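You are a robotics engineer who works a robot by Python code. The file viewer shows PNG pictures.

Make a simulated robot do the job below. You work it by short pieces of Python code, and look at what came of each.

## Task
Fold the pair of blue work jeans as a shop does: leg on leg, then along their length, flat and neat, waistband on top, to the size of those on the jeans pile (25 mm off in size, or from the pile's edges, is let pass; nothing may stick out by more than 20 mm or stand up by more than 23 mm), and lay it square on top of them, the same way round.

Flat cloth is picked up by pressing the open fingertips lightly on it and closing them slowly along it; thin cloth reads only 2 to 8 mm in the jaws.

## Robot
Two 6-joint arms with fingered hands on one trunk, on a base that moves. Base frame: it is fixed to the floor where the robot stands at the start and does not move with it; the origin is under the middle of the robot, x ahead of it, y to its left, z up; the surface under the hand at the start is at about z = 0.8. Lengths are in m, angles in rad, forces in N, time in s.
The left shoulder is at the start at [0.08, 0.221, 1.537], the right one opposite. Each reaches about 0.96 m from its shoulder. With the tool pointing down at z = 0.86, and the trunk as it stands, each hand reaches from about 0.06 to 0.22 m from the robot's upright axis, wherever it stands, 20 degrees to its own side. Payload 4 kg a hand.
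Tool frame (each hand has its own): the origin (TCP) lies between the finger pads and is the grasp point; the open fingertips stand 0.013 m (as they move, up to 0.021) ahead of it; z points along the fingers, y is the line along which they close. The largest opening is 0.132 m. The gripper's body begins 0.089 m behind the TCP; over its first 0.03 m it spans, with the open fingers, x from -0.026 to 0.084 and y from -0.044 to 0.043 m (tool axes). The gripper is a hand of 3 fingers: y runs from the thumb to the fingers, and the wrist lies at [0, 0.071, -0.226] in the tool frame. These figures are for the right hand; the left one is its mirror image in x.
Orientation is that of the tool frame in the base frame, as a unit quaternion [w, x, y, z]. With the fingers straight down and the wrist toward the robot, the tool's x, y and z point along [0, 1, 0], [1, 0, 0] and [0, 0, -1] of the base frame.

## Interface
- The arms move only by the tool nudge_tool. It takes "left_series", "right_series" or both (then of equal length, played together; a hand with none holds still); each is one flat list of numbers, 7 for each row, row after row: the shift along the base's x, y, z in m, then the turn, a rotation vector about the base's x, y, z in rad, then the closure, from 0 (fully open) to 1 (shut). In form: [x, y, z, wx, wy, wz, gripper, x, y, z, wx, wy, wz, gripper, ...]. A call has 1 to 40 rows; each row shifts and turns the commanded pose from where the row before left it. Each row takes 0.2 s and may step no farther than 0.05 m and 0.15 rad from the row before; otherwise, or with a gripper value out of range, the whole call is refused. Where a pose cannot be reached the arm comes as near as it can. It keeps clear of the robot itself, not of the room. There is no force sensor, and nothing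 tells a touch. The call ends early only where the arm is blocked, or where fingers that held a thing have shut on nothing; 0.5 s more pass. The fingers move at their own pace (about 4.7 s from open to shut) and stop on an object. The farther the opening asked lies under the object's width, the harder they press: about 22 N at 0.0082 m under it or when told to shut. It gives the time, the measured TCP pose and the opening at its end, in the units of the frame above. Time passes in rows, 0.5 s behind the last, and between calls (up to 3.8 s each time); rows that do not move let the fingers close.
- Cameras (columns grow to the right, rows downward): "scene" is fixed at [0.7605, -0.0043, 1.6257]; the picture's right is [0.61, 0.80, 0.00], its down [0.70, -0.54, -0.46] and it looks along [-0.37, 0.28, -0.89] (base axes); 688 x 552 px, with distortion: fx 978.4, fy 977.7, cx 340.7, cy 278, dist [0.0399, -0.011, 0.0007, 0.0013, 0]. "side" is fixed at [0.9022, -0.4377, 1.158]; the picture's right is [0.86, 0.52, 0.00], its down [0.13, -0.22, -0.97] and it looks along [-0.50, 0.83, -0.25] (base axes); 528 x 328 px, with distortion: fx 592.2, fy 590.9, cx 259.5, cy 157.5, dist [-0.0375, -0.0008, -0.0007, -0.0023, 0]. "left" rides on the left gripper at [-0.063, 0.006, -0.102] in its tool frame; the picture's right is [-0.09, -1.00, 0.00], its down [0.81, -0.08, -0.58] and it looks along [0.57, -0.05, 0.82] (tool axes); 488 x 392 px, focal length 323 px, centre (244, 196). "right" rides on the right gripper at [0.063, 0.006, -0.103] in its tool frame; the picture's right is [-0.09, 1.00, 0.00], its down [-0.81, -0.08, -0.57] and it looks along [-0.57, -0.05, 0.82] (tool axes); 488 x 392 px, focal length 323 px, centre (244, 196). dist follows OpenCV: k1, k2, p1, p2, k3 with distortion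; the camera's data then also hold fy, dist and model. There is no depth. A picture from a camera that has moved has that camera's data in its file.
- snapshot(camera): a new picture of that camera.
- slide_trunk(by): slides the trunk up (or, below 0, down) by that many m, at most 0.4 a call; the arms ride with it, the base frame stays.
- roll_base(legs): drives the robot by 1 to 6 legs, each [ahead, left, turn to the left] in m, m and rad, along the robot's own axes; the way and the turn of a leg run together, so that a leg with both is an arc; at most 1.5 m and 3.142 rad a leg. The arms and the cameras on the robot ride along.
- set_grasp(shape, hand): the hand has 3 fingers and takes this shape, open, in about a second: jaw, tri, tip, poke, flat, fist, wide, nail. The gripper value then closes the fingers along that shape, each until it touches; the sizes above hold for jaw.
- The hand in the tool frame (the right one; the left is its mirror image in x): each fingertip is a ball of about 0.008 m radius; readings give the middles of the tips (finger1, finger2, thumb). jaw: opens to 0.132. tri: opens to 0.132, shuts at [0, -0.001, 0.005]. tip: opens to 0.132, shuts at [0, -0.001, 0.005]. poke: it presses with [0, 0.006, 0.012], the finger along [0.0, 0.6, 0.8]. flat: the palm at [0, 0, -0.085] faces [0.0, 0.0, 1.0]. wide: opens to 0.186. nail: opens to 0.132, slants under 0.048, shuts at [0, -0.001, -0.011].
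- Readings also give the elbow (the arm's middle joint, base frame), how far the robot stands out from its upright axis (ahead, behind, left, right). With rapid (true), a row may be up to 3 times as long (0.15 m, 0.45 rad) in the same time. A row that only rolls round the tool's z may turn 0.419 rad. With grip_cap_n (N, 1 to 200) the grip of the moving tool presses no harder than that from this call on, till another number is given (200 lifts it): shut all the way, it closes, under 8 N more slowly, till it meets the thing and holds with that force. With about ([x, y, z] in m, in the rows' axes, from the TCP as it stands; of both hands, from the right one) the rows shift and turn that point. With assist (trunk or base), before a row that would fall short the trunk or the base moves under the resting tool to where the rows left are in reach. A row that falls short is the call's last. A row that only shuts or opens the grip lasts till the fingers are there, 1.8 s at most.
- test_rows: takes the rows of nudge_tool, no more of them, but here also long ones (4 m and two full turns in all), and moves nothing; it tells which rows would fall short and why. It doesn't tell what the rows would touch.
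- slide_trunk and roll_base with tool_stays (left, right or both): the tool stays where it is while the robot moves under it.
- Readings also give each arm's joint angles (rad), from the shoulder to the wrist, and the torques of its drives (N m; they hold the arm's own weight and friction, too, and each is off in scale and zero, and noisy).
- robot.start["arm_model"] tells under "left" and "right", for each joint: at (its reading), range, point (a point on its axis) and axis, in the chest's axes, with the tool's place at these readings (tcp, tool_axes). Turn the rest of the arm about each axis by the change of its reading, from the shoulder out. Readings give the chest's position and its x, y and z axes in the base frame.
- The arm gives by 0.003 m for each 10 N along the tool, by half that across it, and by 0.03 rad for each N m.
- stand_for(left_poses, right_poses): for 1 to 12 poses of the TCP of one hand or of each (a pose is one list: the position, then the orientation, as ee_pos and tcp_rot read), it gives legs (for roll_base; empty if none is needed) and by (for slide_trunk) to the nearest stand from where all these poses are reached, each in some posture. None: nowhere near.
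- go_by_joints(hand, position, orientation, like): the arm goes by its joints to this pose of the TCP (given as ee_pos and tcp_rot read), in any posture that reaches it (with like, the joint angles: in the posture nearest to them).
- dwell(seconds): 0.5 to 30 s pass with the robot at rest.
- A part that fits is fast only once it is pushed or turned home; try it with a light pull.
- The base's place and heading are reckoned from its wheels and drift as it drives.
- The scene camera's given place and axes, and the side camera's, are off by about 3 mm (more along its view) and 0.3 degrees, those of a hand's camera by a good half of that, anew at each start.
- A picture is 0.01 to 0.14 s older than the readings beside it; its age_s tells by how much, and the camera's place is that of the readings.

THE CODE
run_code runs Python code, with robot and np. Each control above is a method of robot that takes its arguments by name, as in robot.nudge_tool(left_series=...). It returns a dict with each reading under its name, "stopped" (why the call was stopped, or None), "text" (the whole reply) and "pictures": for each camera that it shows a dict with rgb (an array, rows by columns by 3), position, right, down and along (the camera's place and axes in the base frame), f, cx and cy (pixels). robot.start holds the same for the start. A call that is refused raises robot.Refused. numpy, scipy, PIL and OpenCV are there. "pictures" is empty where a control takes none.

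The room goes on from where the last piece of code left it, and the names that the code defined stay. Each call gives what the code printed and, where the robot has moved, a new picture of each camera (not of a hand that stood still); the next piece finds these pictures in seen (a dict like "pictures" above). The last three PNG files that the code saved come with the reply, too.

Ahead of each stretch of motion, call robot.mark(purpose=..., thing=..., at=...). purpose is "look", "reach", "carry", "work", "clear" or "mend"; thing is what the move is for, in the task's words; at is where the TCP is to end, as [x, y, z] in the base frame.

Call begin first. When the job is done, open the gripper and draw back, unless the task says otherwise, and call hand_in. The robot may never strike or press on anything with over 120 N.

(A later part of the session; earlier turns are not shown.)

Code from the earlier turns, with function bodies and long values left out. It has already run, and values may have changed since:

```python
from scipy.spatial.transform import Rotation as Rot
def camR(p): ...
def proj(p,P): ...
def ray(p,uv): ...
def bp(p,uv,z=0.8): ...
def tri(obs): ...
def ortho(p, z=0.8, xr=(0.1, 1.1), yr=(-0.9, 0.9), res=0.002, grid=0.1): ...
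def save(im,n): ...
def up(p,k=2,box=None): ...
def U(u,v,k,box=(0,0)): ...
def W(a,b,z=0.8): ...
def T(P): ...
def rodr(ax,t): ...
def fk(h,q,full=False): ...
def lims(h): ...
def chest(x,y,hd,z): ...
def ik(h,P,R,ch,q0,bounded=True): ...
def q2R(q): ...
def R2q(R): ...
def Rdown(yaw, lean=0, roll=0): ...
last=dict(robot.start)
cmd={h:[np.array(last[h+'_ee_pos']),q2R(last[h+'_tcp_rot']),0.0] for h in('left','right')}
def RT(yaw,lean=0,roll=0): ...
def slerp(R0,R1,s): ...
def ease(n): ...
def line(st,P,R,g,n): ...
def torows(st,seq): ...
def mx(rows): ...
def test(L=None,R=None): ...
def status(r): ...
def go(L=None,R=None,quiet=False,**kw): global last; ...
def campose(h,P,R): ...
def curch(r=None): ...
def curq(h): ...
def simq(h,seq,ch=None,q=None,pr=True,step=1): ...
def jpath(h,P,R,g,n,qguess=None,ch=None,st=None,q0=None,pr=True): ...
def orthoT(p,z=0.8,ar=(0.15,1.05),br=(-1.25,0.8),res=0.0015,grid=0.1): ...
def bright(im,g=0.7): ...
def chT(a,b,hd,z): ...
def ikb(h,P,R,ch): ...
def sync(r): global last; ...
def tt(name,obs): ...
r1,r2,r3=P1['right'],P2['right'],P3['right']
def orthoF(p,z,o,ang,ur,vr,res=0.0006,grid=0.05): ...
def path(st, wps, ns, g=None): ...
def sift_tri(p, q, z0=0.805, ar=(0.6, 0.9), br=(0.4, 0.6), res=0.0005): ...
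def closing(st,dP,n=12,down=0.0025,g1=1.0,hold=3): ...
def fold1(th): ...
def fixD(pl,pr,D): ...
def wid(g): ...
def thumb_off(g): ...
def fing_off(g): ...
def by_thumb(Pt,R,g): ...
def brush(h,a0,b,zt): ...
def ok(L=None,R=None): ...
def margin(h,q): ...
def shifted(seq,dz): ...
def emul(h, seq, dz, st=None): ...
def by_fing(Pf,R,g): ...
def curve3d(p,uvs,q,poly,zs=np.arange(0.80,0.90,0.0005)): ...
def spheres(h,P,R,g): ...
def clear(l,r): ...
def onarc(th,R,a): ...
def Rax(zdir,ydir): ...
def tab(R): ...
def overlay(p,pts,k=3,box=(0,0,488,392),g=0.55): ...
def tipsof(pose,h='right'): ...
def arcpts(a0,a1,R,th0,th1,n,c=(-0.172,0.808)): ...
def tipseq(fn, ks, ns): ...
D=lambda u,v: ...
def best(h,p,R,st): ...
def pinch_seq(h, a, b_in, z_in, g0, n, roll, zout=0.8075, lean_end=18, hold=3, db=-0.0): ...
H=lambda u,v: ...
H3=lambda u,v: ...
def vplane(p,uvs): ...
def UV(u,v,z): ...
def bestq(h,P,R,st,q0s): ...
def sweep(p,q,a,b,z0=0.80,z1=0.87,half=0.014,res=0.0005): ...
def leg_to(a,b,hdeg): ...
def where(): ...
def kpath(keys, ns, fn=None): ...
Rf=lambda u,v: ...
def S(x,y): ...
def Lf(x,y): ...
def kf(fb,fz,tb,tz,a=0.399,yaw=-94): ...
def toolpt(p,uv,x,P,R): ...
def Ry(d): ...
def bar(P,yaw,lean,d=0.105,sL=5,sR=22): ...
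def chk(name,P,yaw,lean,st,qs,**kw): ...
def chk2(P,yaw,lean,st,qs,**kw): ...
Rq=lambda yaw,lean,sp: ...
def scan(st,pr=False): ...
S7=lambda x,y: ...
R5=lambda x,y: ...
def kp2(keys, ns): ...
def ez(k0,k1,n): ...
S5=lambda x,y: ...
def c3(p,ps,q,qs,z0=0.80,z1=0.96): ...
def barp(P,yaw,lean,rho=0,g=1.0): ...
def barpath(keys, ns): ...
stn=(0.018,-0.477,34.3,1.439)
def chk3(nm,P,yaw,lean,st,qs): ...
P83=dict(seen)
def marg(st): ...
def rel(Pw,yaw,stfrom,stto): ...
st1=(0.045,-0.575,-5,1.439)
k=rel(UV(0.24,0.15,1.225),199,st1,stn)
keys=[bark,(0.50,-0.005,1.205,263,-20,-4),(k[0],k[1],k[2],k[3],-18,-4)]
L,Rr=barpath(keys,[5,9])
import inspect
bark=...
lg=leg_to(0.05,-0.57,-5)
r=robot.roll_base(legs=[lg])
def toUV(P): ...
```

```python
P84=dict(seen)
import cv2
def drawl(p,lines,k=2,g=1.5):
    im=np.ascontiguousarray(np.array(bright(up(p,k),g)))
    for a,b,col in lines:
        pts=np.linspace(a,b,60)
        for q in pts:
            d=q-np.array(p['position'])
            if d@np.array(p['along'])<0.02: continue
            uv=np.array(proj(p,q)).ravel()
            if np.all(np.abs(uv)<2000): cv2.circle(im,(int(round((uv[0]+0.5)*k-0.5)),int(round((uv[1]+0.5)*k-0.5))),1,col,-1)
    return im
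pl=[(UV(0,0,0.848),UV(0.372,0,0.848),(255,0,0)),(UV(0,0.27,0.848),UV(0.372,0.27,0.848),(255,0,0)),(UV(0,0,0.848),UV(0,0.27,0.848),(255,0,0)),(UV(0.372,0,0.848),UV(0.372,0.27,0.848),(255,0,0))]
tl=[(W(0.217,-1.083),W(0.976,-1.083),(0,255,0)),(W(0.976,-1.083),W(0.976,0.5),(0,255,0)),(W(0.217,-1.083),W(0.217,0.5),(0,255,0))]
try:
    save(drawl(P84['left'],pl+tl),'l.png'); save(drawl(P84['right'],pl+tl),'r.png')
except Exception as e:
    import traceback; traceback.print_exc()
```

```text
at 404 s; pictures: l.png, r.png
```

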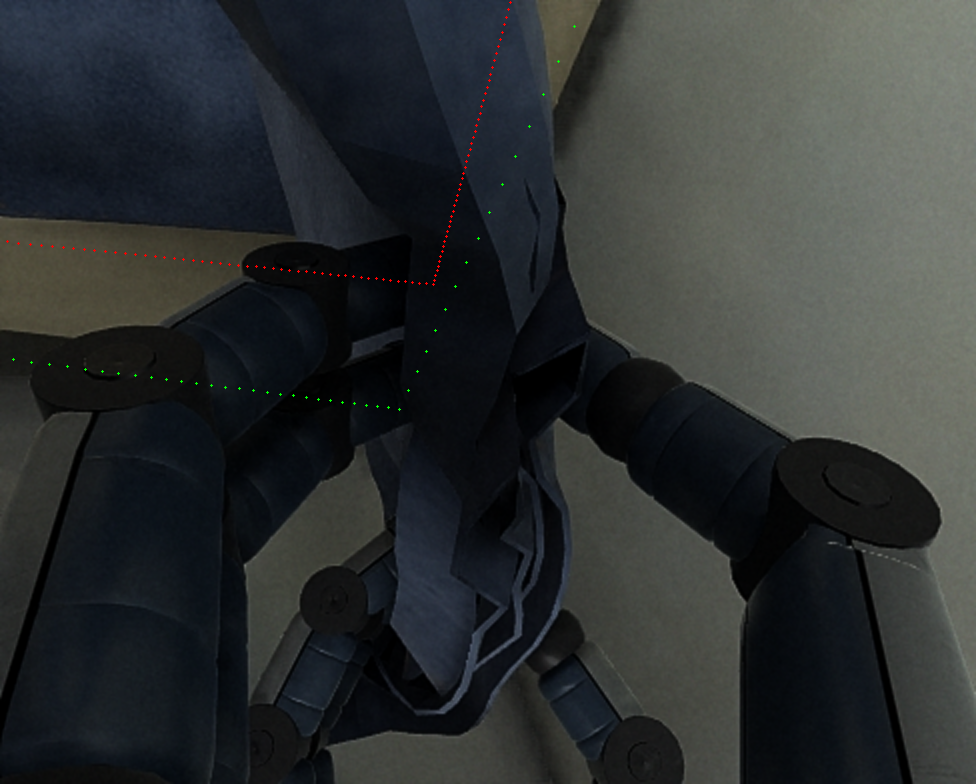

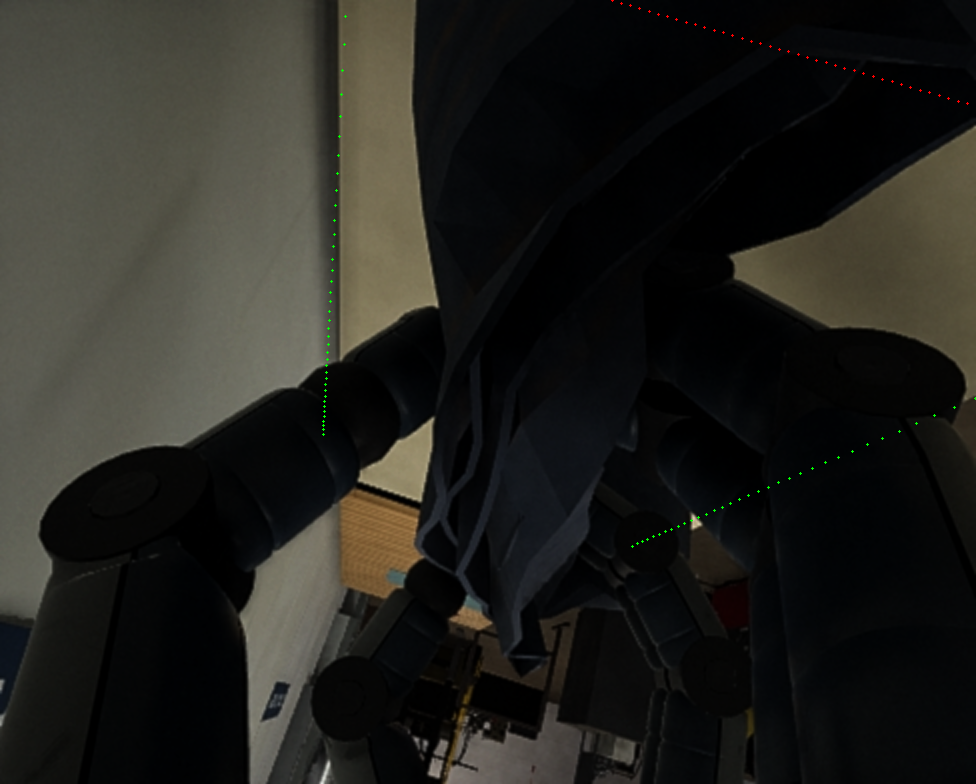

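```python
save(bright(up(P84['left'],4,(0,70,180,200)),0.6),'l.png')
save(bright(up(P84['left'],5,(240,0,340,100)),0.6),'l2.png')
save(bright(up(P84['right'],3,(130,0,400,300)),0.6),'r.png')
def edgex(p,y,x0,x1):
    im=p['rgb'].astype(float); s=(im[y-1:y+2,x0:x1,0]-im[y-1:y+2,x0:x1,2]).mean(0)
    return s.round(0)
for y in (5,40,80,120,160): print(y,edgex(P84['right'],y,162,178))
for y in (3,15,30,45): print(y,edgex(P84['left'],y,276,304))
```

```text
5 [ 7.  6.  6.  6.  6.  8. 14. 22. 28. 28. 29. 28. 28. 28. 29. 29.]
40 [ 7.  7.  7.  7.  8.  8. 14. 21. 26. 29. 30. 30. 30. 30. 30. 30.]
80 [ 7.  6.  6.  6.  6.  7. 11. 19. 26. 28. 29. 28. 29. 29. 30. 30.]
120 [ 8.  7.  6.  6.  5.  6. 10. 19. 27. 31. 31. 31. 29. 30. 32. 32.]
160 [ 9. 10.  9.  9.  8.  8. 11. 18. 26. 30. 32. 32. 31. 32. 32. 33.]
3 [21. 21. 24. 25. 26. 25. 24. 26. 25. 24. 24. 23. 22. 23. 24. 22. 20. 21. 22. 22. 22. 19. 15. 10.  6.  3.  2.  2.]
15 [23. 22. 23. 23. 24. 24. 24. 22. 23. 24. 23. 24. 23. 23. 23. 23. 20. 16. 11.  6.  2.  3.  3.  2.  4.  3.  4.  3.]
30 [23. 23. 22. 24. 23. 21. 22. 22. 22. 20. 17. 13.  9.  6.  3.  2.  3.  2.  3.  3.  2.  2.  3.  3.  3.  5.  5.  3.]
45 [16. 21. 22. 19. 15. 10.  6.  4.  3.  2.  3.  2.  2.  2.  1.  3.  4.  3.  4.  4.  5.  5.  5.  6.  4.  4.  4.  3.]
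at 404 s; pictures: l.png, l2.png, r.png
```

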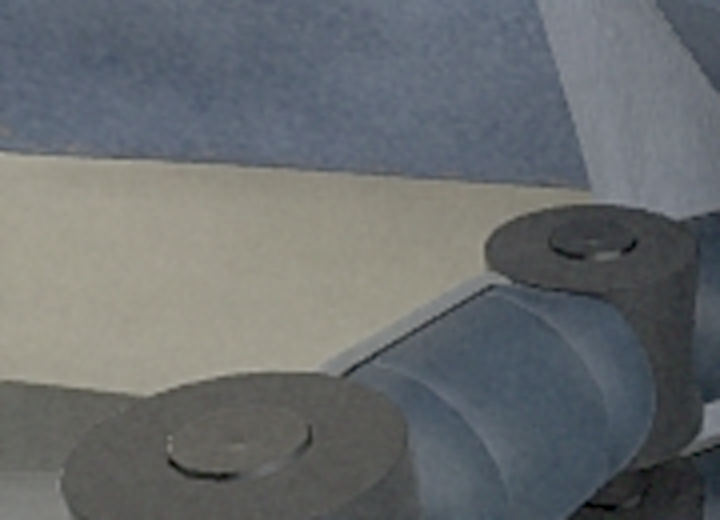

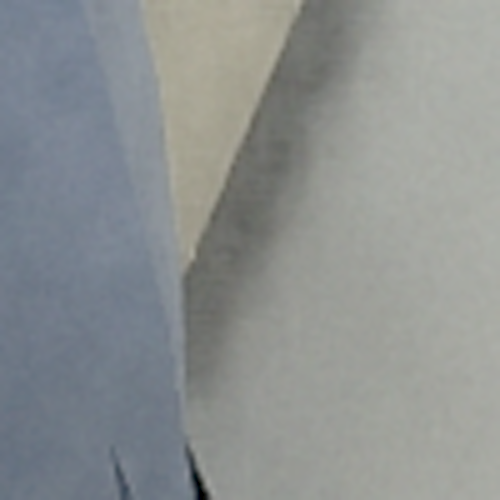

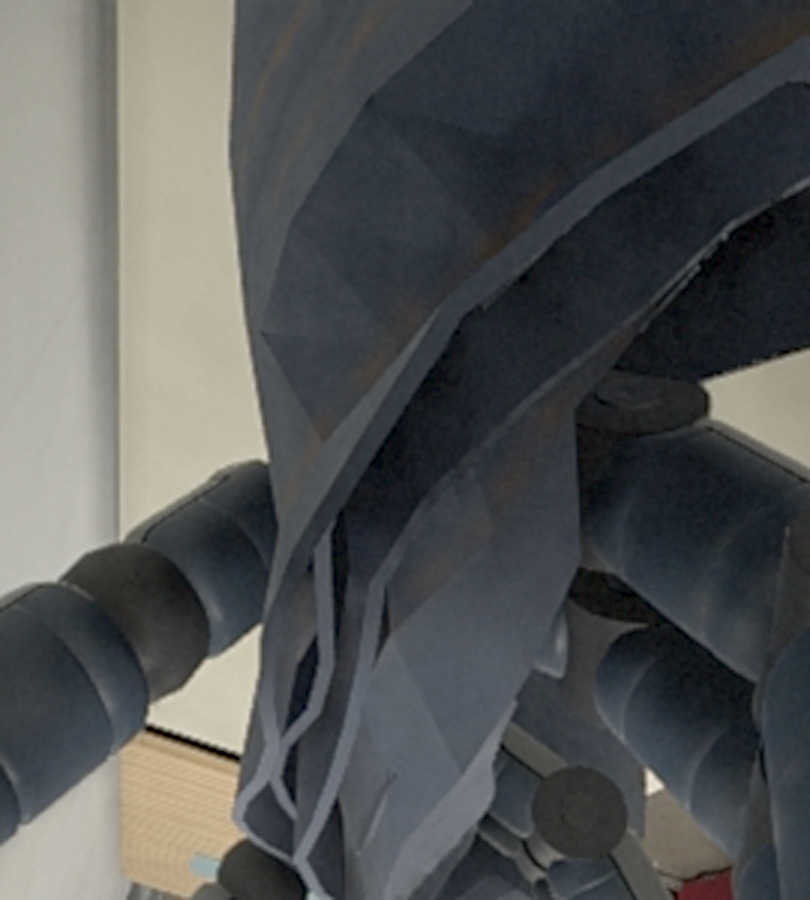

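```python
pr=P84['right']; pl_=P84['left']
fe=T(bp(pr,np.array([[168.5,5],[168.5,40],[168.8,80],[168.9,120],[169.0,160]]),0.8)); print(fe)
fe2=T(bp(pl_,np.array([[298.6,3],[293.7,15],[287.3,30],[280.7,45]]),0.8)); print(fe2)
def px(x,y,k,ox,oy): return [ox+(x+0.5)/k-0.5,oy+(y+0.5)/k-0.5]
re=T(bp(pl_,np.array([px(0,380,4,0,70),px(130,394,4,0,70)]),0.8)); print(re)
pe=bp(pl_,np.array([px(0,153,4,0,70),px(300,170,4,0,70),px(590,190,4,0,70)]),0.845); print(T(pe)); print([toUV(x).round(4) for x in pe])
allf=np.vstack([fe,fe2]); print(np.polyfit(allf[:,1],allf[:,0],1))
le=T(bp(pr,np.array([px(150,725,3,130,0),px(240,753,3,130,0)]),0.8)); print(le)
```

```text
[[ 0.983  -0.5219  0.8   ]
 [ 0.9802 -0.4526  0.8   ]
 [ 0.9754 -0.3515  0.8   ]
 [ 0.9694 -0.2144  0.8   ]
 [ 0.9609 -0.0187  0.8   ]]
[[ 0.9874 -0.6618  0.8   ]
 [ 0.9885 -0.6791  0.8   ]
 [ 0.9896 -0.7019  0.8   ]
 [ 0.9903 -0.7259  0.8   ]]
[[ 0.6196 -1.0541  0.8   ]
 [ 0.6636 -1.0516  0.8   ]]
[[ 0.6259 -0.9273  0.845 ]
 [ 0.7119 -0.9085  0.845 ]
 [ 0.8089 -0.8889  0.845 ]]
[array([0.0668, 0.0165, 0.845 ]), array([0.1546, 0.0232, 0.845 ]), array([0.2534, 0.0292, 0.845 ])]
[-0.0413  0.9606]
[[0.8689 0.7697 0.8   ]
 [0.7058 0.7459 0.8   ]]
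at 404 s; pictures: none, as the robot has not moved
```

```python
names=[k for k,v in list(globals().items()) if isinstance(v,dict) and len(v) and k not in('seen',) and (('rgb' in v) or any(isinstance(x,dict) and 'rgb' in x for x in v.values()))]
out=[]
cs=np.array([UV(0,0,0.848),UV(0.372,0,0.848),UV(0.372,0.27,0.848),UV(0,0.27,0.848)])
for k in names:
    v=globals()[k]
    items=[('',v)] if 'rgb' in v else [(c,p) for c,p in v.items() if isinstance(p,dict) and 'rgb' in p]
    for c,p in items:
        uv=proj(p,cs); h,w=p['rgb'].shape[:2]
        n=((uv[:,0]>0)&(uv[:,0]<w)&(uv[:,1]>0)&(uv[:,1]<h)).sum()
        dist=np.linalg.norm(np.array(p['position'])-cs.mean(0))
        if n>=2 and dist<0.9: out.append((k,c,int(n),round(dist,2),T(np.array(p['position'])).round(2)))
for o in out: print(o)
```

```text
('P1', 'right', 3, np.float64(0.5), array([ 0.54, -0.46,  1.17]))
('P2', 'right', 2, np.float64(0.56), array([ 0.68, -0.34,  1.17]))
('P3', 'right', 4, np.float64(0.58), array([ 0.74, -0.37,  1.25]))
('r1', '', 3, np.float64(0.5), array([ 0.54, -0.46,  1.17]))
('r2', '', 2, np.float64(0.56), array([ 0.68, -0.34,  1.17]))
('r3', '', 4, np.float64(0.58), array([ 0.74, -0.37,  1.25]))
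('p1', '', 3, np.float64(0.5), array([ 0.54, -0.46,  1.17]))
('p3', '', 4, np.float64(0.58), array([ 0.74, -0.37,  1.25]))
at 404 s; pictures: none, as the robot has not moved
```

```python
def drawl(p,lines,k=2,g=0.7,box=None):
    im=np.ascontiguousarray(bright(up(p,k,box),g)); ox,oy=(box[0],box[1]) if box else (0,0)
    for a,b,col in lines:
        n=max(2,int(np.linalg.norm(b-a)/0.01)+1)
        for uv in proj(p,np.linspace(a,b,n)):
            if np.all(np.abs(uv)<2000): cv2.circle(im,(int(round((uv[0]-ox+0.5)*k-0.5)),int(round((uv[1]-oy+0.5)*k-0.5))),1,col,-1)
    return im
for i,p in enumerate((r1,r2,r3)): save(drawl(p,pl+tl,3),f'a{i}.png')
```

```text
at 404 s; pictures: a0.png, a1.png, a2.png
```

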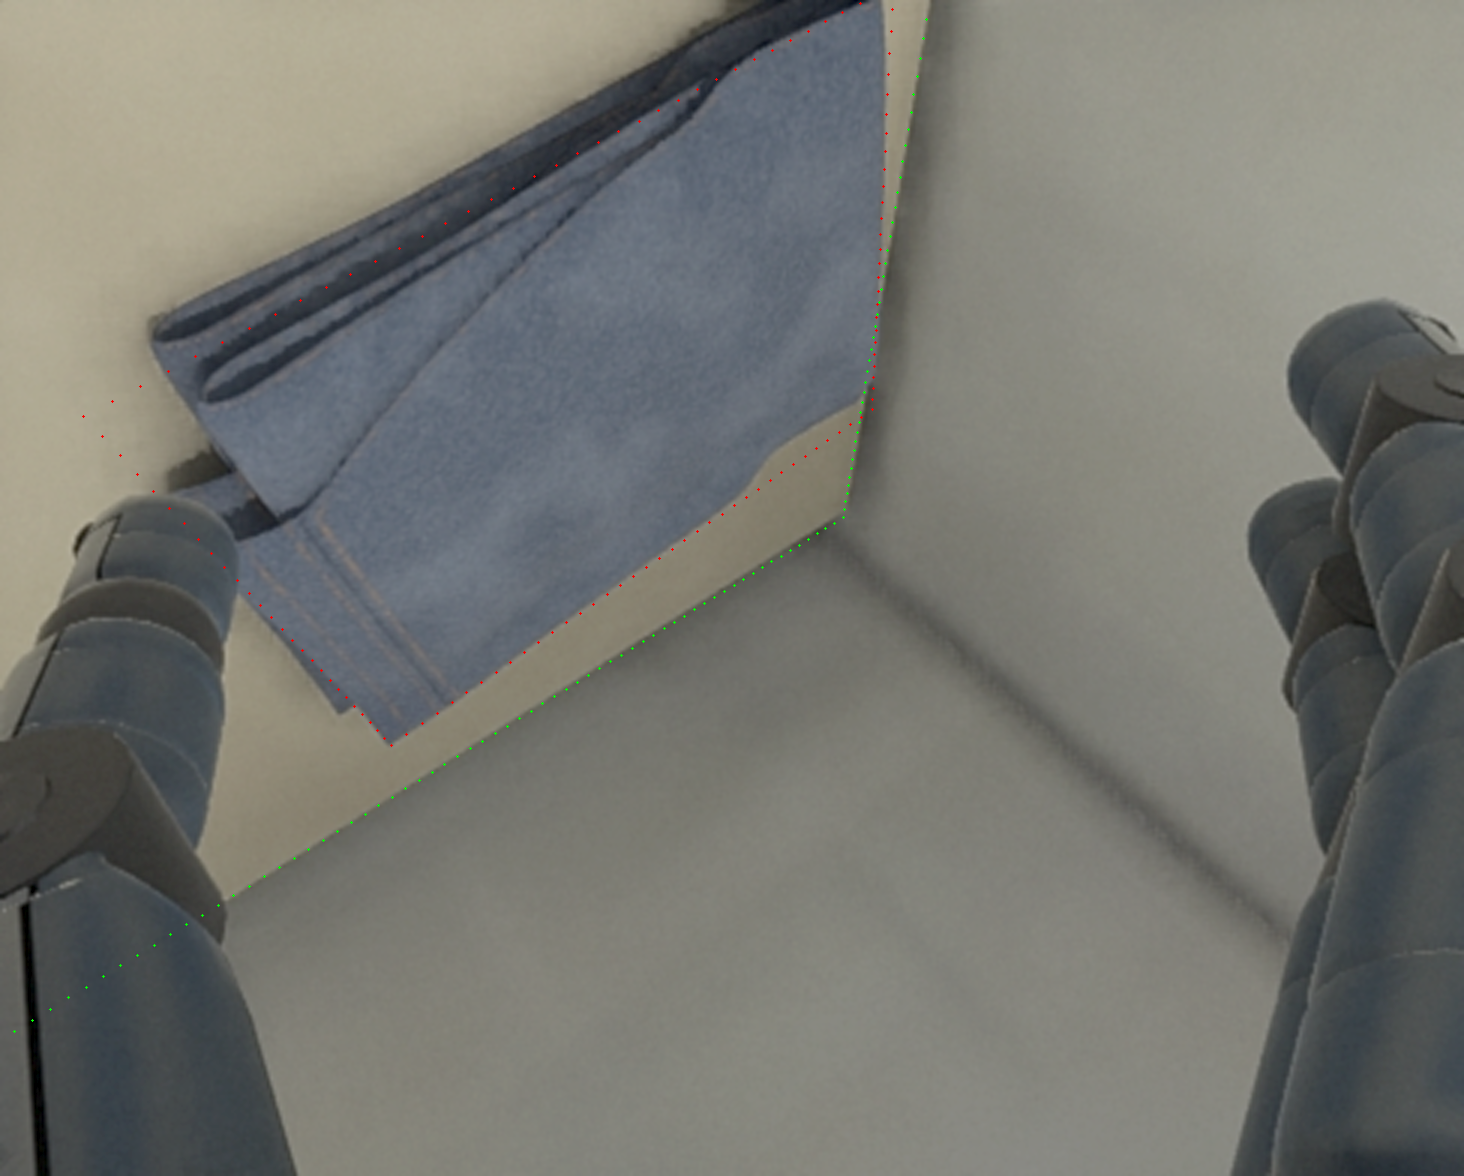

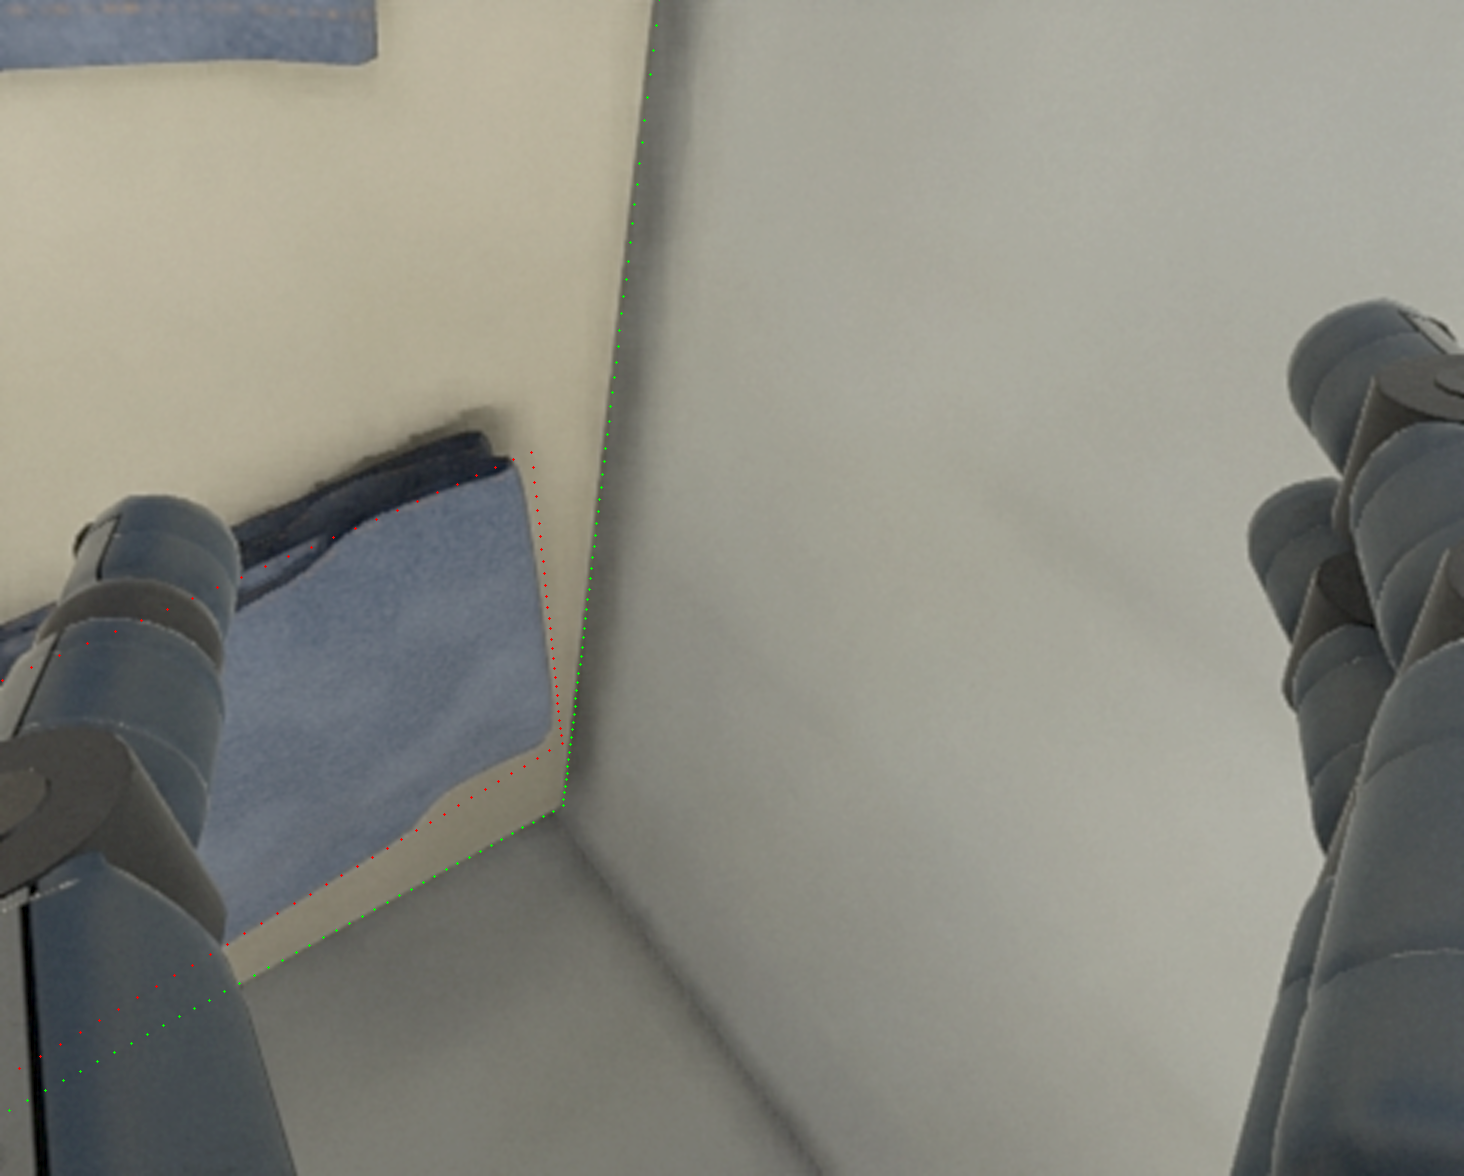

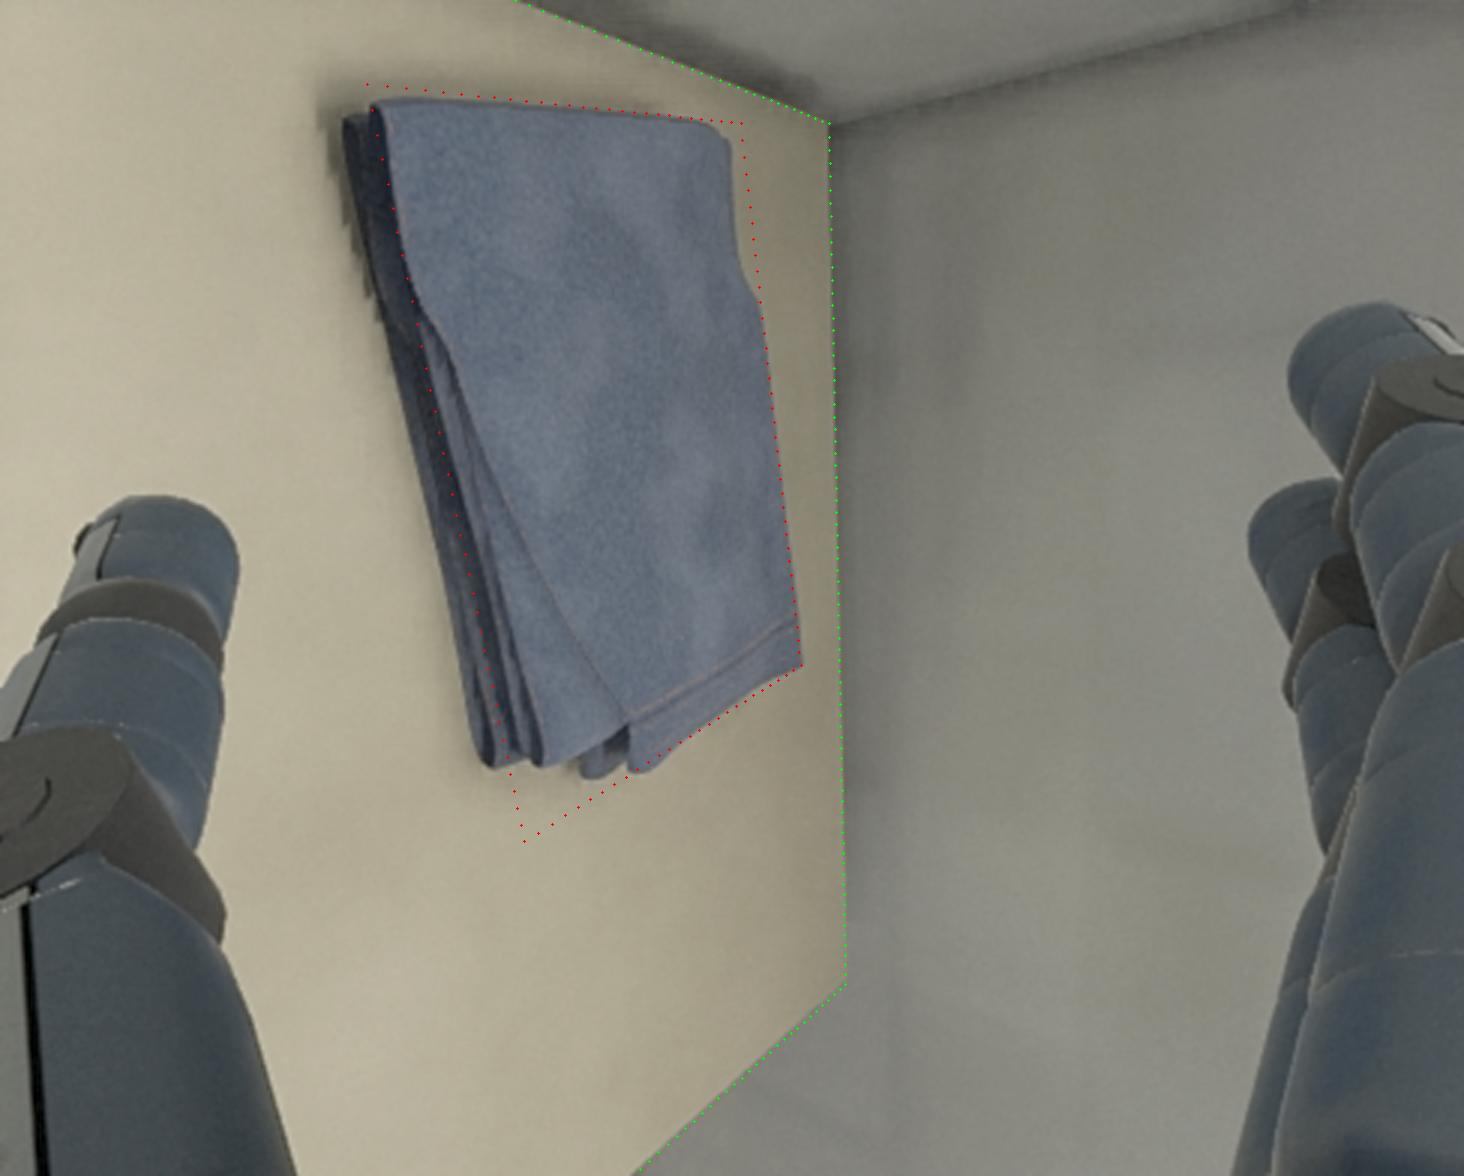

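```python
def t3(nm,obs):
    o=tri([(p,np.array(px(x,y,3,0,0))) for p,(x,y) in obs])
    P=o[0] if isinstance(o,tuple) else o
    print(nm,toUV(P).round(4),[ (proj(p,P)[0]-np.array(px(x,y,3,0,0))).round(1) for p,(x,y) in obs])
try:
    t3('wb centre corner',[(r1,(390,745)),(r3,(803,665))])
    t3('wb stitch centre',[(r1,(452,703)),(r3,(797,617))])
    t3('hem fold outer top',[(r1,(203,398)),(r3,(540,766))])
    t3('hem fold outer low',[(r1,(153,340)),(r3,(490,768))])
    t3('crotch',[(r1,(742,492)),(r2,(415,828)),(r3,(761,302))])
    t3('far outer',[(r2,(512,462)),(r3,(375,105))])
    t3('wb outer stitch',[(r1,(312,508)),(r3,(628,712))])
except Exception as e:
    import traceback; traceback.print_exc()
```

```text
wb centre corner [-0.0006 -0.0016  0.8478] [array([0.2, 0.5]), array([-0.4,  0. ])]
wb stitch centre [0.0401 0.0054 0.8526] [array([0.1, 0.3]), array([-0.2,  0. ])]
hem fold outer top [0.0337 0.249  0.8437] [array([1. , 1.3]), array([-1. ,  0.3])]
hem fold outer low [0.0314 0.2595 0.814 ] [array([0.6, 0.7]), array([-0.5,  0.2])]
crotch [ 0.2618 -0.0007  0.8454] [array([0.6, 1. ]), array([-0.2, -0.1]), array([-1., -0.])]
far outer [0.3651 0.2624 0.8409] [array([ 0.3, -0.5]), array([0.5, 0.5])]
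wb outer stitch [0.0416 0.1867 0.8537] [array([0.6, 0.9]), array([-0.7,  0.1])]
at 404 s; pictures: none, as the robot has not moved
```

```python
from scipy.optimize import least_squares
pe=T(bp(pl_,np.array([px(0,153,4,0,70),px(300,170,4,0,70),px(590,190,4,0,70)]),0.849))
def o2t(x,p):
    c,s=np.cos(x[2]),np.sin(x[2]); d=p[:,:2]-np.array([0.75,-0.8])-x[:2]
    return np.stack([c*d[:,0]+s*d[:,1],-s*d[:,0]+c*d[:,1]],1)+np.array([0.75,-0.8])
def res(x):
    a=o2t(x,allf)[:,0]-0.976; b=o2t(x,re)[:,1]+1.083
    q=o2t(x,pe)-np.array([0.562,-0.953]); v=-np.sin(np.radians(8))*q[:,0]+np.cos(np.radians(8))*q[:,1]
    return np.r_[a,b,v-0.002]
s_=least_squares(res,[0,0,0]); DR=s_.x; print(DR,np.degrees(DR[2]),res(DR).round(4))
def t2o(p):
    c,s=np.cos(DR[2]),np.sin(DR[2]); d=np.array(p[:2])-np.array([0.75,-0.8])
    return np.array([c*d[0]-s*d[1],s*d[0]+c*d[1]])+np.array([0.75,-0.8])+DR[:2]
UVold=UV
PO=t2o((0.562,-0.953)); PA=8+np.degrees(DR[2]); print(PO,PA)
def UV(u,v,z):
    c,s=np.cos(np.radians(PA)),np.sin(np.radians(PA)); return W(PO[0]+c*u-s*v,PO[1]+s*u+c*v,z)
def toUV(P):
    x=T(P); c,s=np.cos(np.radians(PA)),np.sin(np.radians(PA)); d0=x[...,0]-PO[0]; d1=x[...,1]-PO[1]
    return np.stack([c*d0+s*d1,-s*d0+c*d1,x[...,2]],-1)
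WT=lambda a,b,z=0.8: W(*t2o((a,b)),z)
def mklines():
    pl=[(UV(0,0,0.848),UV(0.372,0,0.848),(255,0,0)),(UV(0,0.265,0.845),UV(0.372,0.265,0.845),(255,0,0)),(UV(0,0,0.848),UV(0,0.265,0.848),(255,0,0)),(UV(0.372,0,0.84),UV(0.372,0.265,0.84),(255,0,0))]
    tl=[(WT(0.217,-1.083),WT(0.976,-1.083),(0,255,0)),(WT(0.976,-1.083),WT(0.976,0.5),(0,255,0)),(WT(0.217,-1.083),WT(0.217,0.5),(0,255,0))]
    return pl,tl
pl,tl=mklines()
# present bar key
Pm=(cmd['left'][0]+cmd['right'][0])/2
def fitbar():
    def rr(k):
        o=barp(W(*k[:3]),*k[3:]); return np.r_[o[0][0]-cmd['left'][0],o[1][0]-cmd['right'][0],0.05*Rot.from_matrix(o[0][1]@cmd['left'][1].T).as_rotvec(),0.05*Rot.from_matrix(o[1][1]@cmd['right'][1].T).as_rotvec()]
    s=least_squares(rr,np.r_[T(Pm),199,-18,-4]); return tuple(s.x),np.abs(s.fun).max()
bark,e=fitbar(); print(np.round(bark,4),e,toUV(W(*bark[:3])))
stn=(0.0431,-0.5684,-4.3)
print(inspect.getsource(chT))
qs=[np.array([-0.6,0.93,1.28,-0.76,-1.47,-2.3]),np.array([0.147,0.867,1.339,0.81,-1.42,2.89])]
Y=180+PA
for P,ln in [(UV(0.365,0.135,1.20),-16),(UV(0.365,0.135,1.18),-16),(UV(0.28,0.135,1.11),-14),(UV(0.18,0.135,1.03),-20),(UV(0.09,0.135,0.95),-35),(UV(0.045,0.135,0.885),-55)]:
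    qs=chk3(str(toUV(P).round(3)),P,Y,ln,stn,qs)
```

```text
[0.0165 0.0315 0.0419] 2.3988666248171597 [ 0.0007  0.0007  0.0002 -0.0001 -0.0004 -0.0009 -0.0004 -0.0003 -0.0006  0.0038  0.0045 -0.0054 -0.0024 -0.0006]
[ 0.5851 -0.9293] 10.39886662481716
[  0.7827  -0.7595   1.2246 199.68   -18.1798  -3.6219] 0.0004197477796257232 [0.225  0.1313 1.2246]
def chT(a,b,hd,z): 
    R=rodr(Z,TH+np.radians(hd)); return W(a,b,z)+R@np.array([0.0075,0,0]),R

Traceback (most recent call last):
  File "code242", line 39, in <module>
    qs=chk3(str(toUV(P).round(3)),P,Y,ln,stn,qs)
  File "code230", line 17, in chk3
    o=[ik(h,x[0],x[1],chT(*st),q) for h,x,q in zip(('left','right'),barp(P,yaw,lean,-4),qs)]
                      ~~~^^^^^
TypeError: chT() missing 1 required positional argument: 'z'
at 404 s; pictures: none, as the robot has not moved
```

```python
print(st1)
stn=(0.0431,-0.5684,-4.3,1.4393)
for zc in (1.4393,1.40,1.36):
  st=stn[:3]+(zc,)
  qs=[np.array([-0.6,0.93,1.28,-0.76,-1.47,-2.3]),np.array([0.147,0.867,1.339,0.81,-1.42,2.89])]
  print(zc)
  for P,ln in [(UV(0.365,0.135,1.20),-16),(UV(0.365,0.135,1.18),-16),(UV(0.28,0.135,1.11),-14),(UV(0.18,0.135,1.03),-20),(UV(0.09,0.135,0.95),-35),(UV(0.045,0.135,0.885),-55)]:
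    qs=chk3(str(toUV(P).round(3)),P,Y,ln,st,qs)
for j in robot.start['arm_model']['right']['joints'] if isinstance(robot.start['arm_model']['right'],dict) and 'joints' in robot.start['arm_model']['right'] else [robot.start['arm_model']['right']]: print(j)
```

```text
(0.045, -0.575, -5, 1.439)
1.4393
[0.365 0.135 1.2  ] [-0.41  1.41  0.21 -0.65 -0.84 -2.21] [ 0.05  1.37  0.21  0.83 -0.84  2.61] 0.0 0.0023
[0.365 0.135 1.18 ] [-0.41  1.38  0.21 -0.66 -0.81 -2.19] [ 0.05  1.35  0.21  0.85 -0.81  2.58] 0.001 0.0037
[0.28  0.135 1.11 ] [-0.49  1.38  0.03 -0.75 -0.86 -2.03] [ 0.1   1.34  0.03  0.95 -0.9   2.42] 0.0327 0.0369
[0.18  0.135 1.03 ] [-0.66  1.23  0.03 -1.03 -1.02 -1.71] [ 0.21  1.16  0.03  1.21 -1.07  2.1 ] 0.0733 0.0885
[0.09  0.135 0.95 ] [-0.9   0.97  0.03 -1.55 -1.28 -1.1 ] [ 0.39  0.86  0.03  1.73 -1.37  1.44] 0.0796 0.1105
[0.045 0.135 0.885] [-1.02  0.75  0.03 -1.9  -1.48 -0.71] [ 0.46  0.6   0.03  2.08 -1.63  0.88] 0.0312 0.07
1.4
[0.365 0.135 1.2  ] [-0.41  1.41  0.32 -0.59 -0.93 -2.3 ] [ 0.05  1.43  0.21  0.8  -0.88  2.66] 0.0 0.0006
[0.365 0.135 1.18 ] [-0.41  1.39  0.3  -0.61 -0.9  -2.27] [ 0.05  1.4   0.21  0.82 -0.86  2.64] 0.0 0.0012
[0.28  0.135 1.11 ] [-0.48  0.96  1.   -0.55 -1.18 -2.38] [ 0.1   1.39  0.03  0.9  -0.96  2.49] 0.0 0.0418
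[0.18  0.135 1.03 ] [-0.62  0.62  1.37 -0.72 -1.2  -2.26] [ 0.21  1.22  0.03  1.15 -1.13  2.19] 0.0 0.0975
[0.09  0.135 0.95 ] [-0.83  0.33  1.45 -1.15 -1.1  -1.88] [ 0.39  0.92  0.03  1.68 -1.41  1.53] 0.0 0.1263
[0.045 0.135 0.885] [-0.99  0.27  1.14 -1.73 -1.19 -1.3 ] [ 0.46  0.64  0.03  2.06 -1.69  0.94] 0.0 0.0905
1.36
[0.365 0.135 1.2  ] [-0.41  1.51  0.23 -0.59 -0.94 -2.3 ] [ 0.05  1.48  0.21  0.77 -0.92  2.71] 0.0 0.0003
[0.365 0.135 1.18 ] [-0.41  1.45  0.31 -0.58 -0.95 -2.31] [ 0.05  1.46  0.21  0.78 -0.9   2.69] 0.0 0.0002
[0.28  0.135 1.11 ] [-0.48  1.01  1.03 -0.53 -1.25 -2.42] [ 0.1   1.45  0.03  0.86 -1.01  2.55] 0.0 0.0451
[0.18  0.135 1.03 ] [-0.62  0.66  1.42 -0.7  -1.27 -2.32] [ 0.21  1.29  0.03  1.1  -1.18  2.28] 0.0 0.1051
[0.09  0.135 0.95 ] [-0.83  0.35  1.54 -1.1  -1.15 -1.98] [ 0.39  0.98  0.03  1.63 -1.45  1.64] 0.0 0.141
[0.045 0.135 0.885] [-0.99  0.24  1.29 -1.68 -1.17 -1.44] [ 0.47  0.68  0.03  2.05 -1.74  1.01] 0.0 0.1106
{'at': [-0.43371, 0.87162, 0.0, 0.52133, 0.30369, -2.02319, 0.4777], 'range': [[-1.8675, 1.8675], [-1.15192, 2.16421], [0.0, 0.0], [0.03491, 2.56563], [-2.86234, 2.86234], [-2.00713, 2.00713], [-3.00197, 3.00197]], 'point': [[0.074, -0.2221, 0.1039], [0.0744, -0.222, 0.0002], [0.1528, -0.1858, -0.0718], [0.3578, -0.091, -0.2109], [0.4496, -0.0485, -0.2672], [0.6575, 0.0477, -0.3075], [0.6128, 0.0477, -0.3614]], 'axis': [[0.0037, 0.0008, -1.0], [0.4202, -0.9074, 0.0008], [0.0, 0.0, 0.0], [0.4202, -0.9074, 0.0008], [0.8938, 0.4137, -0.1733], [0.354, -0.8879, -0.2938], [-0.6384, 0.0001, -0.7697]], 'slides': [False, False, False, False, False, False, False], 'tcp': [0.5881, 0.0477, -0.5336], 'tool_axes': [[-0.0002, 1.0, 0.0003], [1.0, 0.0001, 0.0057], [0.0057, 0.0003, -1.0]]}
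at 404 s; pictures: none, as the robot has not moved
```

```python
print([k for k in last if 'stand' in k or 'out' in k]); print({k:last[k] for k in last if 'stand' in k})
for ln in (-20,-28,-35,-42):
  qs=[np.array([-0.6,0.93,1.28,-0.76,-1.47,-2.3]),np.array([0.147,0.867,1.339,0.81,-1.42,2.89])]
  qs=chk3(str(ln),UV(0.365,0.135,1.18),Y,ln,stn,qs)
save(bright(up(P83['side'],3),0.8),'s.png'); save(bright(up(P83['scene'],2),0.8),'c.png')
```

```text
['stands out']
{'stands out': [0.82, 0.29, 0.32, 0.37]}
-20 [-0.42  1.22  0.52 -0.66 -0.89 -2.25] [ 0.06  1.23  0.44  0.85 -0.86  2.62] 0.0 0.0
-28 [-0.44  1.08  0.74 -0.77 -0.87 -2.23] [ 0.07  1.06  0.71  0.91 -0.84  2.59] 0.0 0.0
-35 [-0.46  1.    0.85 -0.89 -0.82 -2.16] [ 0.08  0.98  0.82  1.02 -0.79  2.49] 0.0 0.0
-42 [-0.48  0.93  0.91 -1.05 -0.77 -2.06] [ 0.08  0.91  0.9   1.16 -0.74  2.35] 0.0 0.0
at 404 s; pictures: s.png, c.png
```

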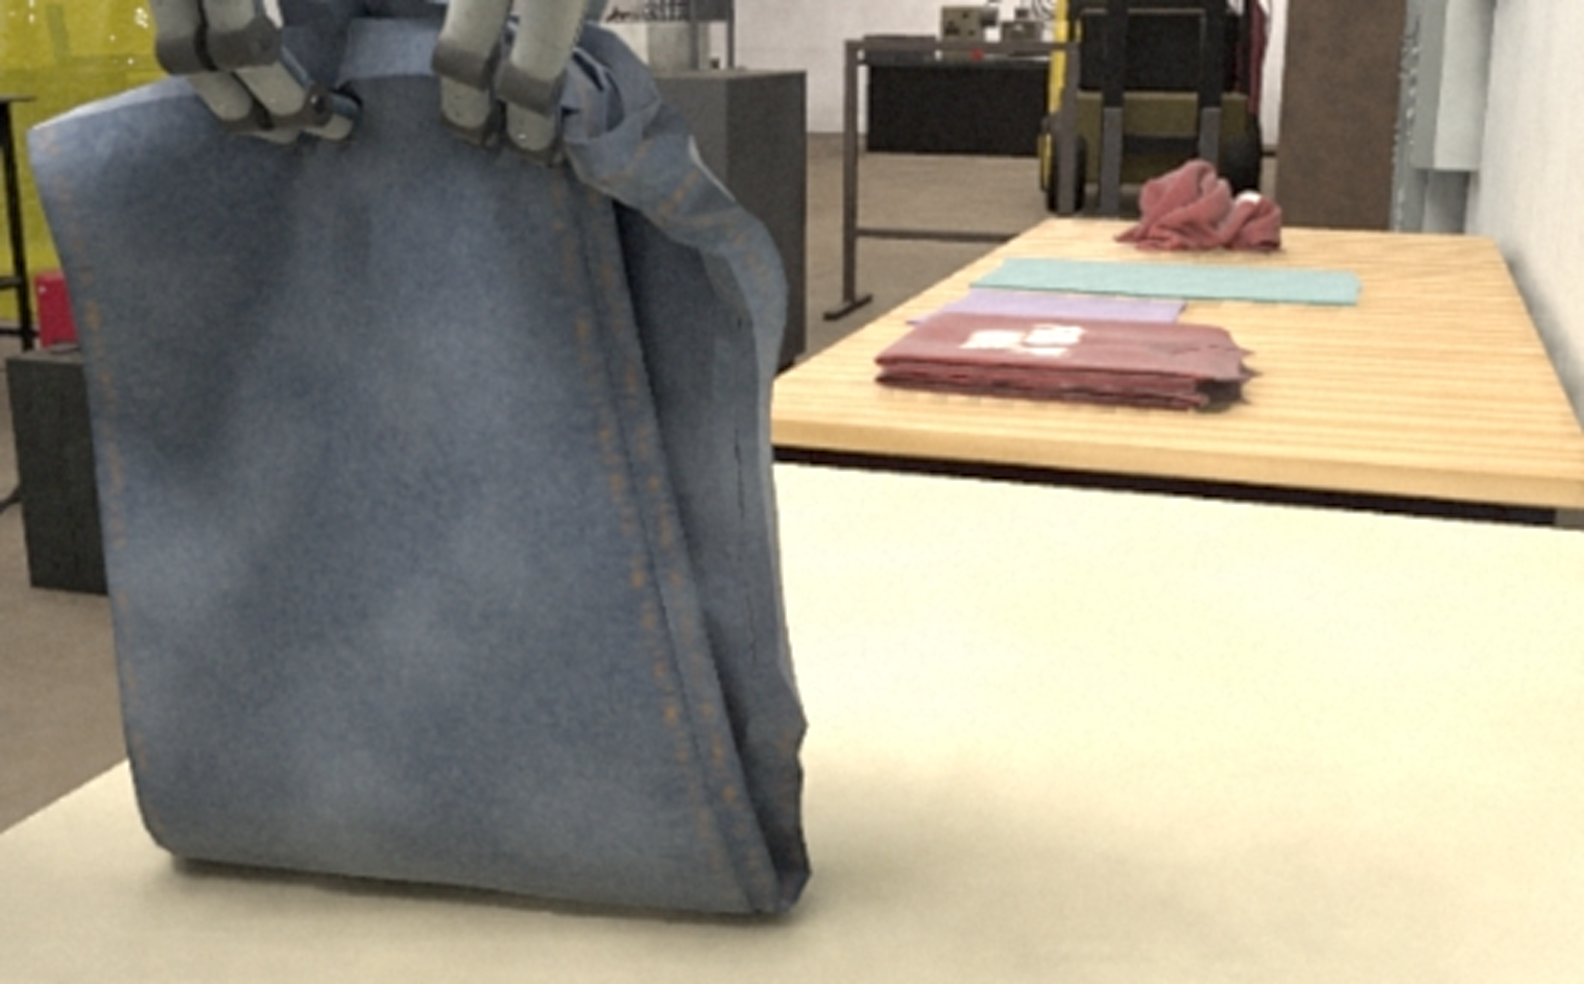

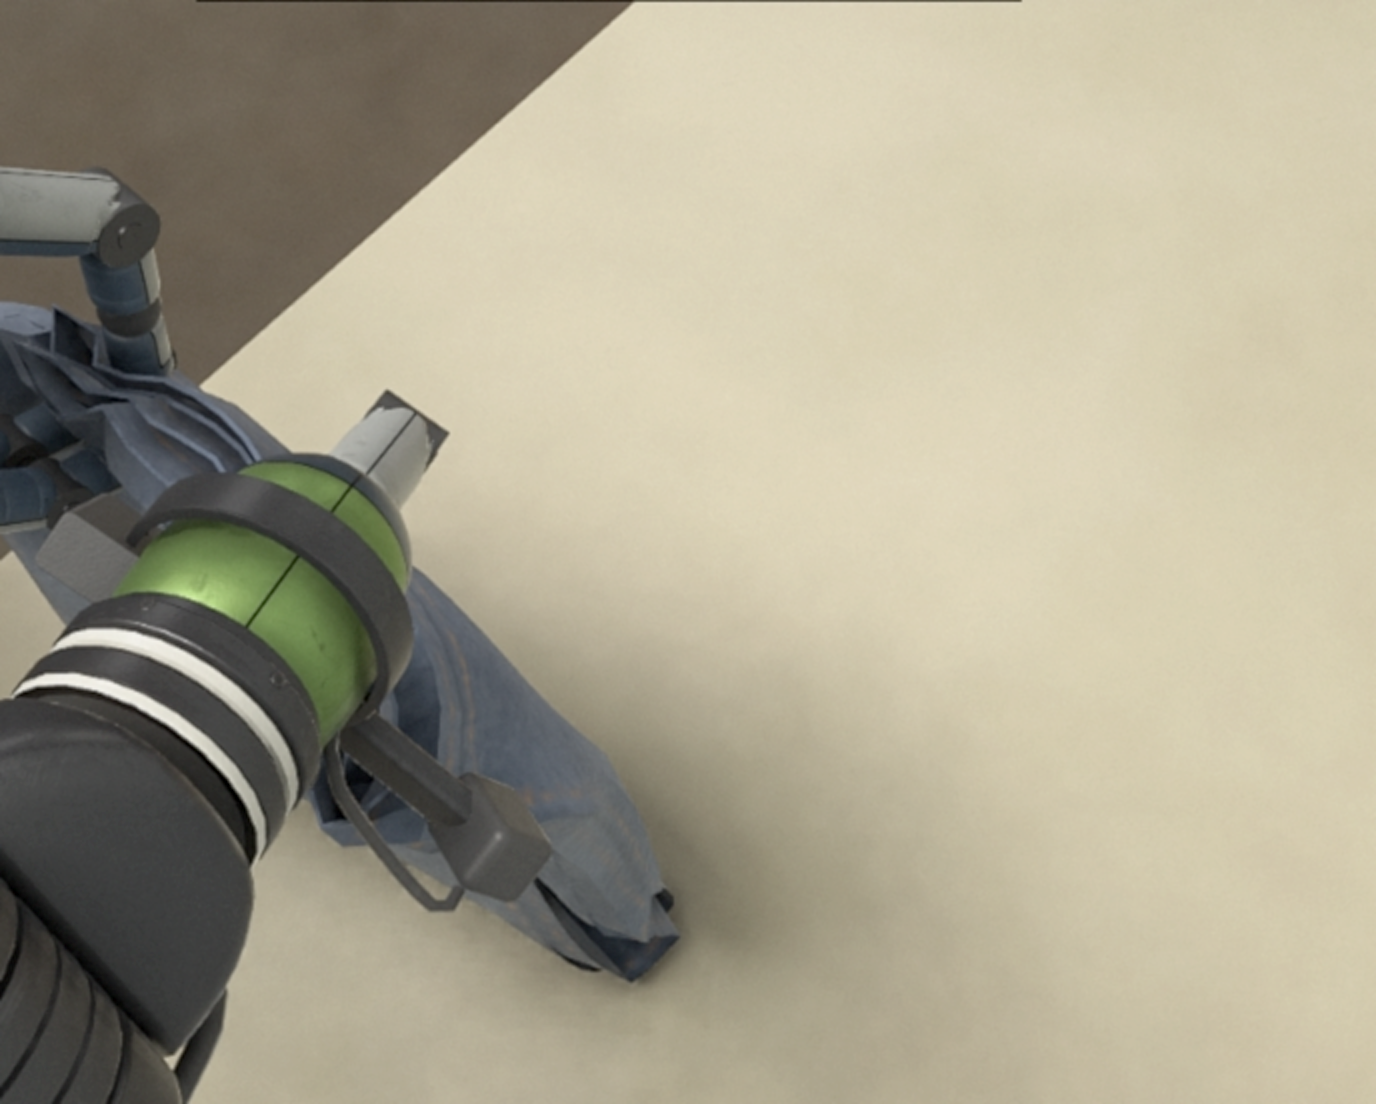

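```python
ps=P83['side']
for q in [(175,858),(470,888),(770,910)]:
    print(T(bp(ps,np.array([px(*q,3,0,0)]),0.803)))
print(T(bp(P83['scene'],np.array([px(632,980,2,0,0),px(678,938,2,0,0)]),0.82)))
tt('corner',[(ps,np.array(px(808,875,3,0,0))),(P83['scene'],np.array(px(678,938,2,0,0)))])
tt('corner2',[(ps,np.array(px(790,908,3,0,0))),(P83['scene'],np.array(px(632,980,2,0,0)))])
tt('corner3',[(ps,np.array(px(806,722,3,0,0))),(P83['scene'],np.array(px(678,938,2,0,0)))])
print(T(np.array(P83['left']['position'])),T(np.array(P83['right']['position'])))
```

```text
[[ 0.3156 -0.0427  0.803 ]]
[[ 0.4493 -0.0249  0.803 ]]
[[ 0.5741 -0.0022  0.803 ]]
[[ 0.5818 -0.01    0.82  ]
 [ 0.5848  0.0161  0.82  ]]
corner [0.5832 0.0184 0.8103] [[-0.3, -0.0], [0.4, 0.3]]
corner2 [ 0.5818 -0.0072  0.8083] [[-2.0, -0.3], [2.5, 1.4]]
corner3 [ 0.5932 -0.      0.8866] [[3.9, 0.6], [-5.4, -2.7]]
[ 0.3319 -0.0769  1.2134] [ 0.589  -0.0601  1.1825]
at 404 s; pictures: none, as the robot has not moved
```

```python
def barfr(P,mid,yaw):
    d=T(P)[...,:2]-np.array(mid); f=-np.array([np.cos(np.radians(yaw)),np.sin(np.radians(yaw))]); l=np.array([-f[1],f[0]])
    return np.stack([d@f,d@l],-1).round(4)
for z in (0.89,0.897,0.905,0.912):
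    print(z,barfr(bp(ps,np.array([[224,280],[280,303],[335,327]]),z),(0.710,-0.164),238.3))
print(barfr(bp(ps,np.array([px(175,858,3,0,0),px(770,910,3,0,0)]),0.803),(0.448,-0.025),270))
```

```text
0.89 [[-0.0301  0.1336]
 [-0.0181  0.0625]
 [-0.0098  0.0008]]
0.897 [[-0.0384  0.1221]
 [-0.0267  0.0529]
 [-0.0186 -0.0072]]
0.905 [[-0.0478  0.109 ]
 [-0.0365  0.0419]
 [-0.0287 -0.0164]]
0.912 [[-0.0561  0.0975]
 [-0.0451  0.0323]
 [-0.0375 -0.0244]]
[[-0.0177  0.1324]
 [ 0.0228 -0.1261]]
at 404 s; pictures: none, as the robot has not moved
```

```python
def bk(u,v,z,dy,ln,rho): 
    x=T(UV(u,v,z)); return (x[0],x[1],z,Y+dy,ln,rho)
ks=[bark,bk(0.325,0.134,1.222,-2,-25,-4),bk(0.372,0.134,1.202,-8,-29,-4),bk(0.362,0.134,1.170,-8,-28,-4),bk(0.28,0.134,1.10,-5,-25,-3),bk(0.19,0.134,1.025,-1,-28,-2)]
L,Rr=barpath(ks,[6,6,4,6,7])
good=ok(L,Rr)
qs=[np.array([-0.6,0.93,1.28,-0.76,-1.47,-2.3]),np.array([0.147,0.867,1.339,0.81,-1.42,2.89])]
Q=[]
for l,r_ in zip(L,Rr):
    qs=[ik(h,x[0],x[1],chT(*stn),q)[0] for h,x,q in zip(('left','right'),(l,r_),qs)]; Q.append(np.r_[qs[0],qs[1]])
Q=np.array(Q); print(Q.min(0).round(2),Q.max(0).round(2),np.abs(np.diff(Q,axis=0)).max(0).round(2))
if good and Q[:,[2,8]].min()>0.35:
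    r=go(L,Rr); bark=ks[-1]
```

```text
L 29 (np.float64(0.0219), np.float64(0.05))
R 29 (np.float64(0.0204), np.float64(0.048))
every row is in reach
[-0.63  0.53  0.79 -0.87 -1.38 -2.45  0.04  0.4   0.91  0.69 -1.34  2.62] [-0.4   1.09  1.32 -0.58 -0.78 -2.1   0.16  0.99  1.47  0.88 -0.8   2.88] [0.03 0.05 0.06 0.04 0.07 0.05 0.01 0.05 0.06 0.04 0.07 0.04]
t 412.0 stopped None base [0.1632, -0.5462, 0.139] chest [0.17, -0.5475, 1.4393]
left abz [ 0.7385 -0.7216  1.0271] err [-0.001   0.0005  0.0004] rot [-0.004  0.004 -0.001] w 0.0162 q [-0.628, 0.515, 0.0, 1.347, -0.855, -0.993, -2.114] 
   tq [-1.03, 18.57, -0.2, 8.38, -0.93, 0.48, -0.22] tips [[-0.0115, 0.016, 0.005], [0.0125, 0.0166, 0.0051], [0.0002, -0.0114, 0.0022]]
right abz [ 0.7553 -0.8041  1.0236] err [-0.0006  0.0002  0.0003] rot [ 0.002 -0.003 -0.002] w 0.014 q [0.159, 0.387, 0.0, 1.496, 0.876, -0.948, 2.63] 
   tq [0.91, 25.68, -0.4, 8.43, 0.39, 0.64, -0.1] tips [[0.0117, 0.012, 0.0044], [-0.0119, 0.0147, 0.0052], [0.0, -0.0113, 0.0026]]
at 412 s; pictures: scene, right, left, side
```

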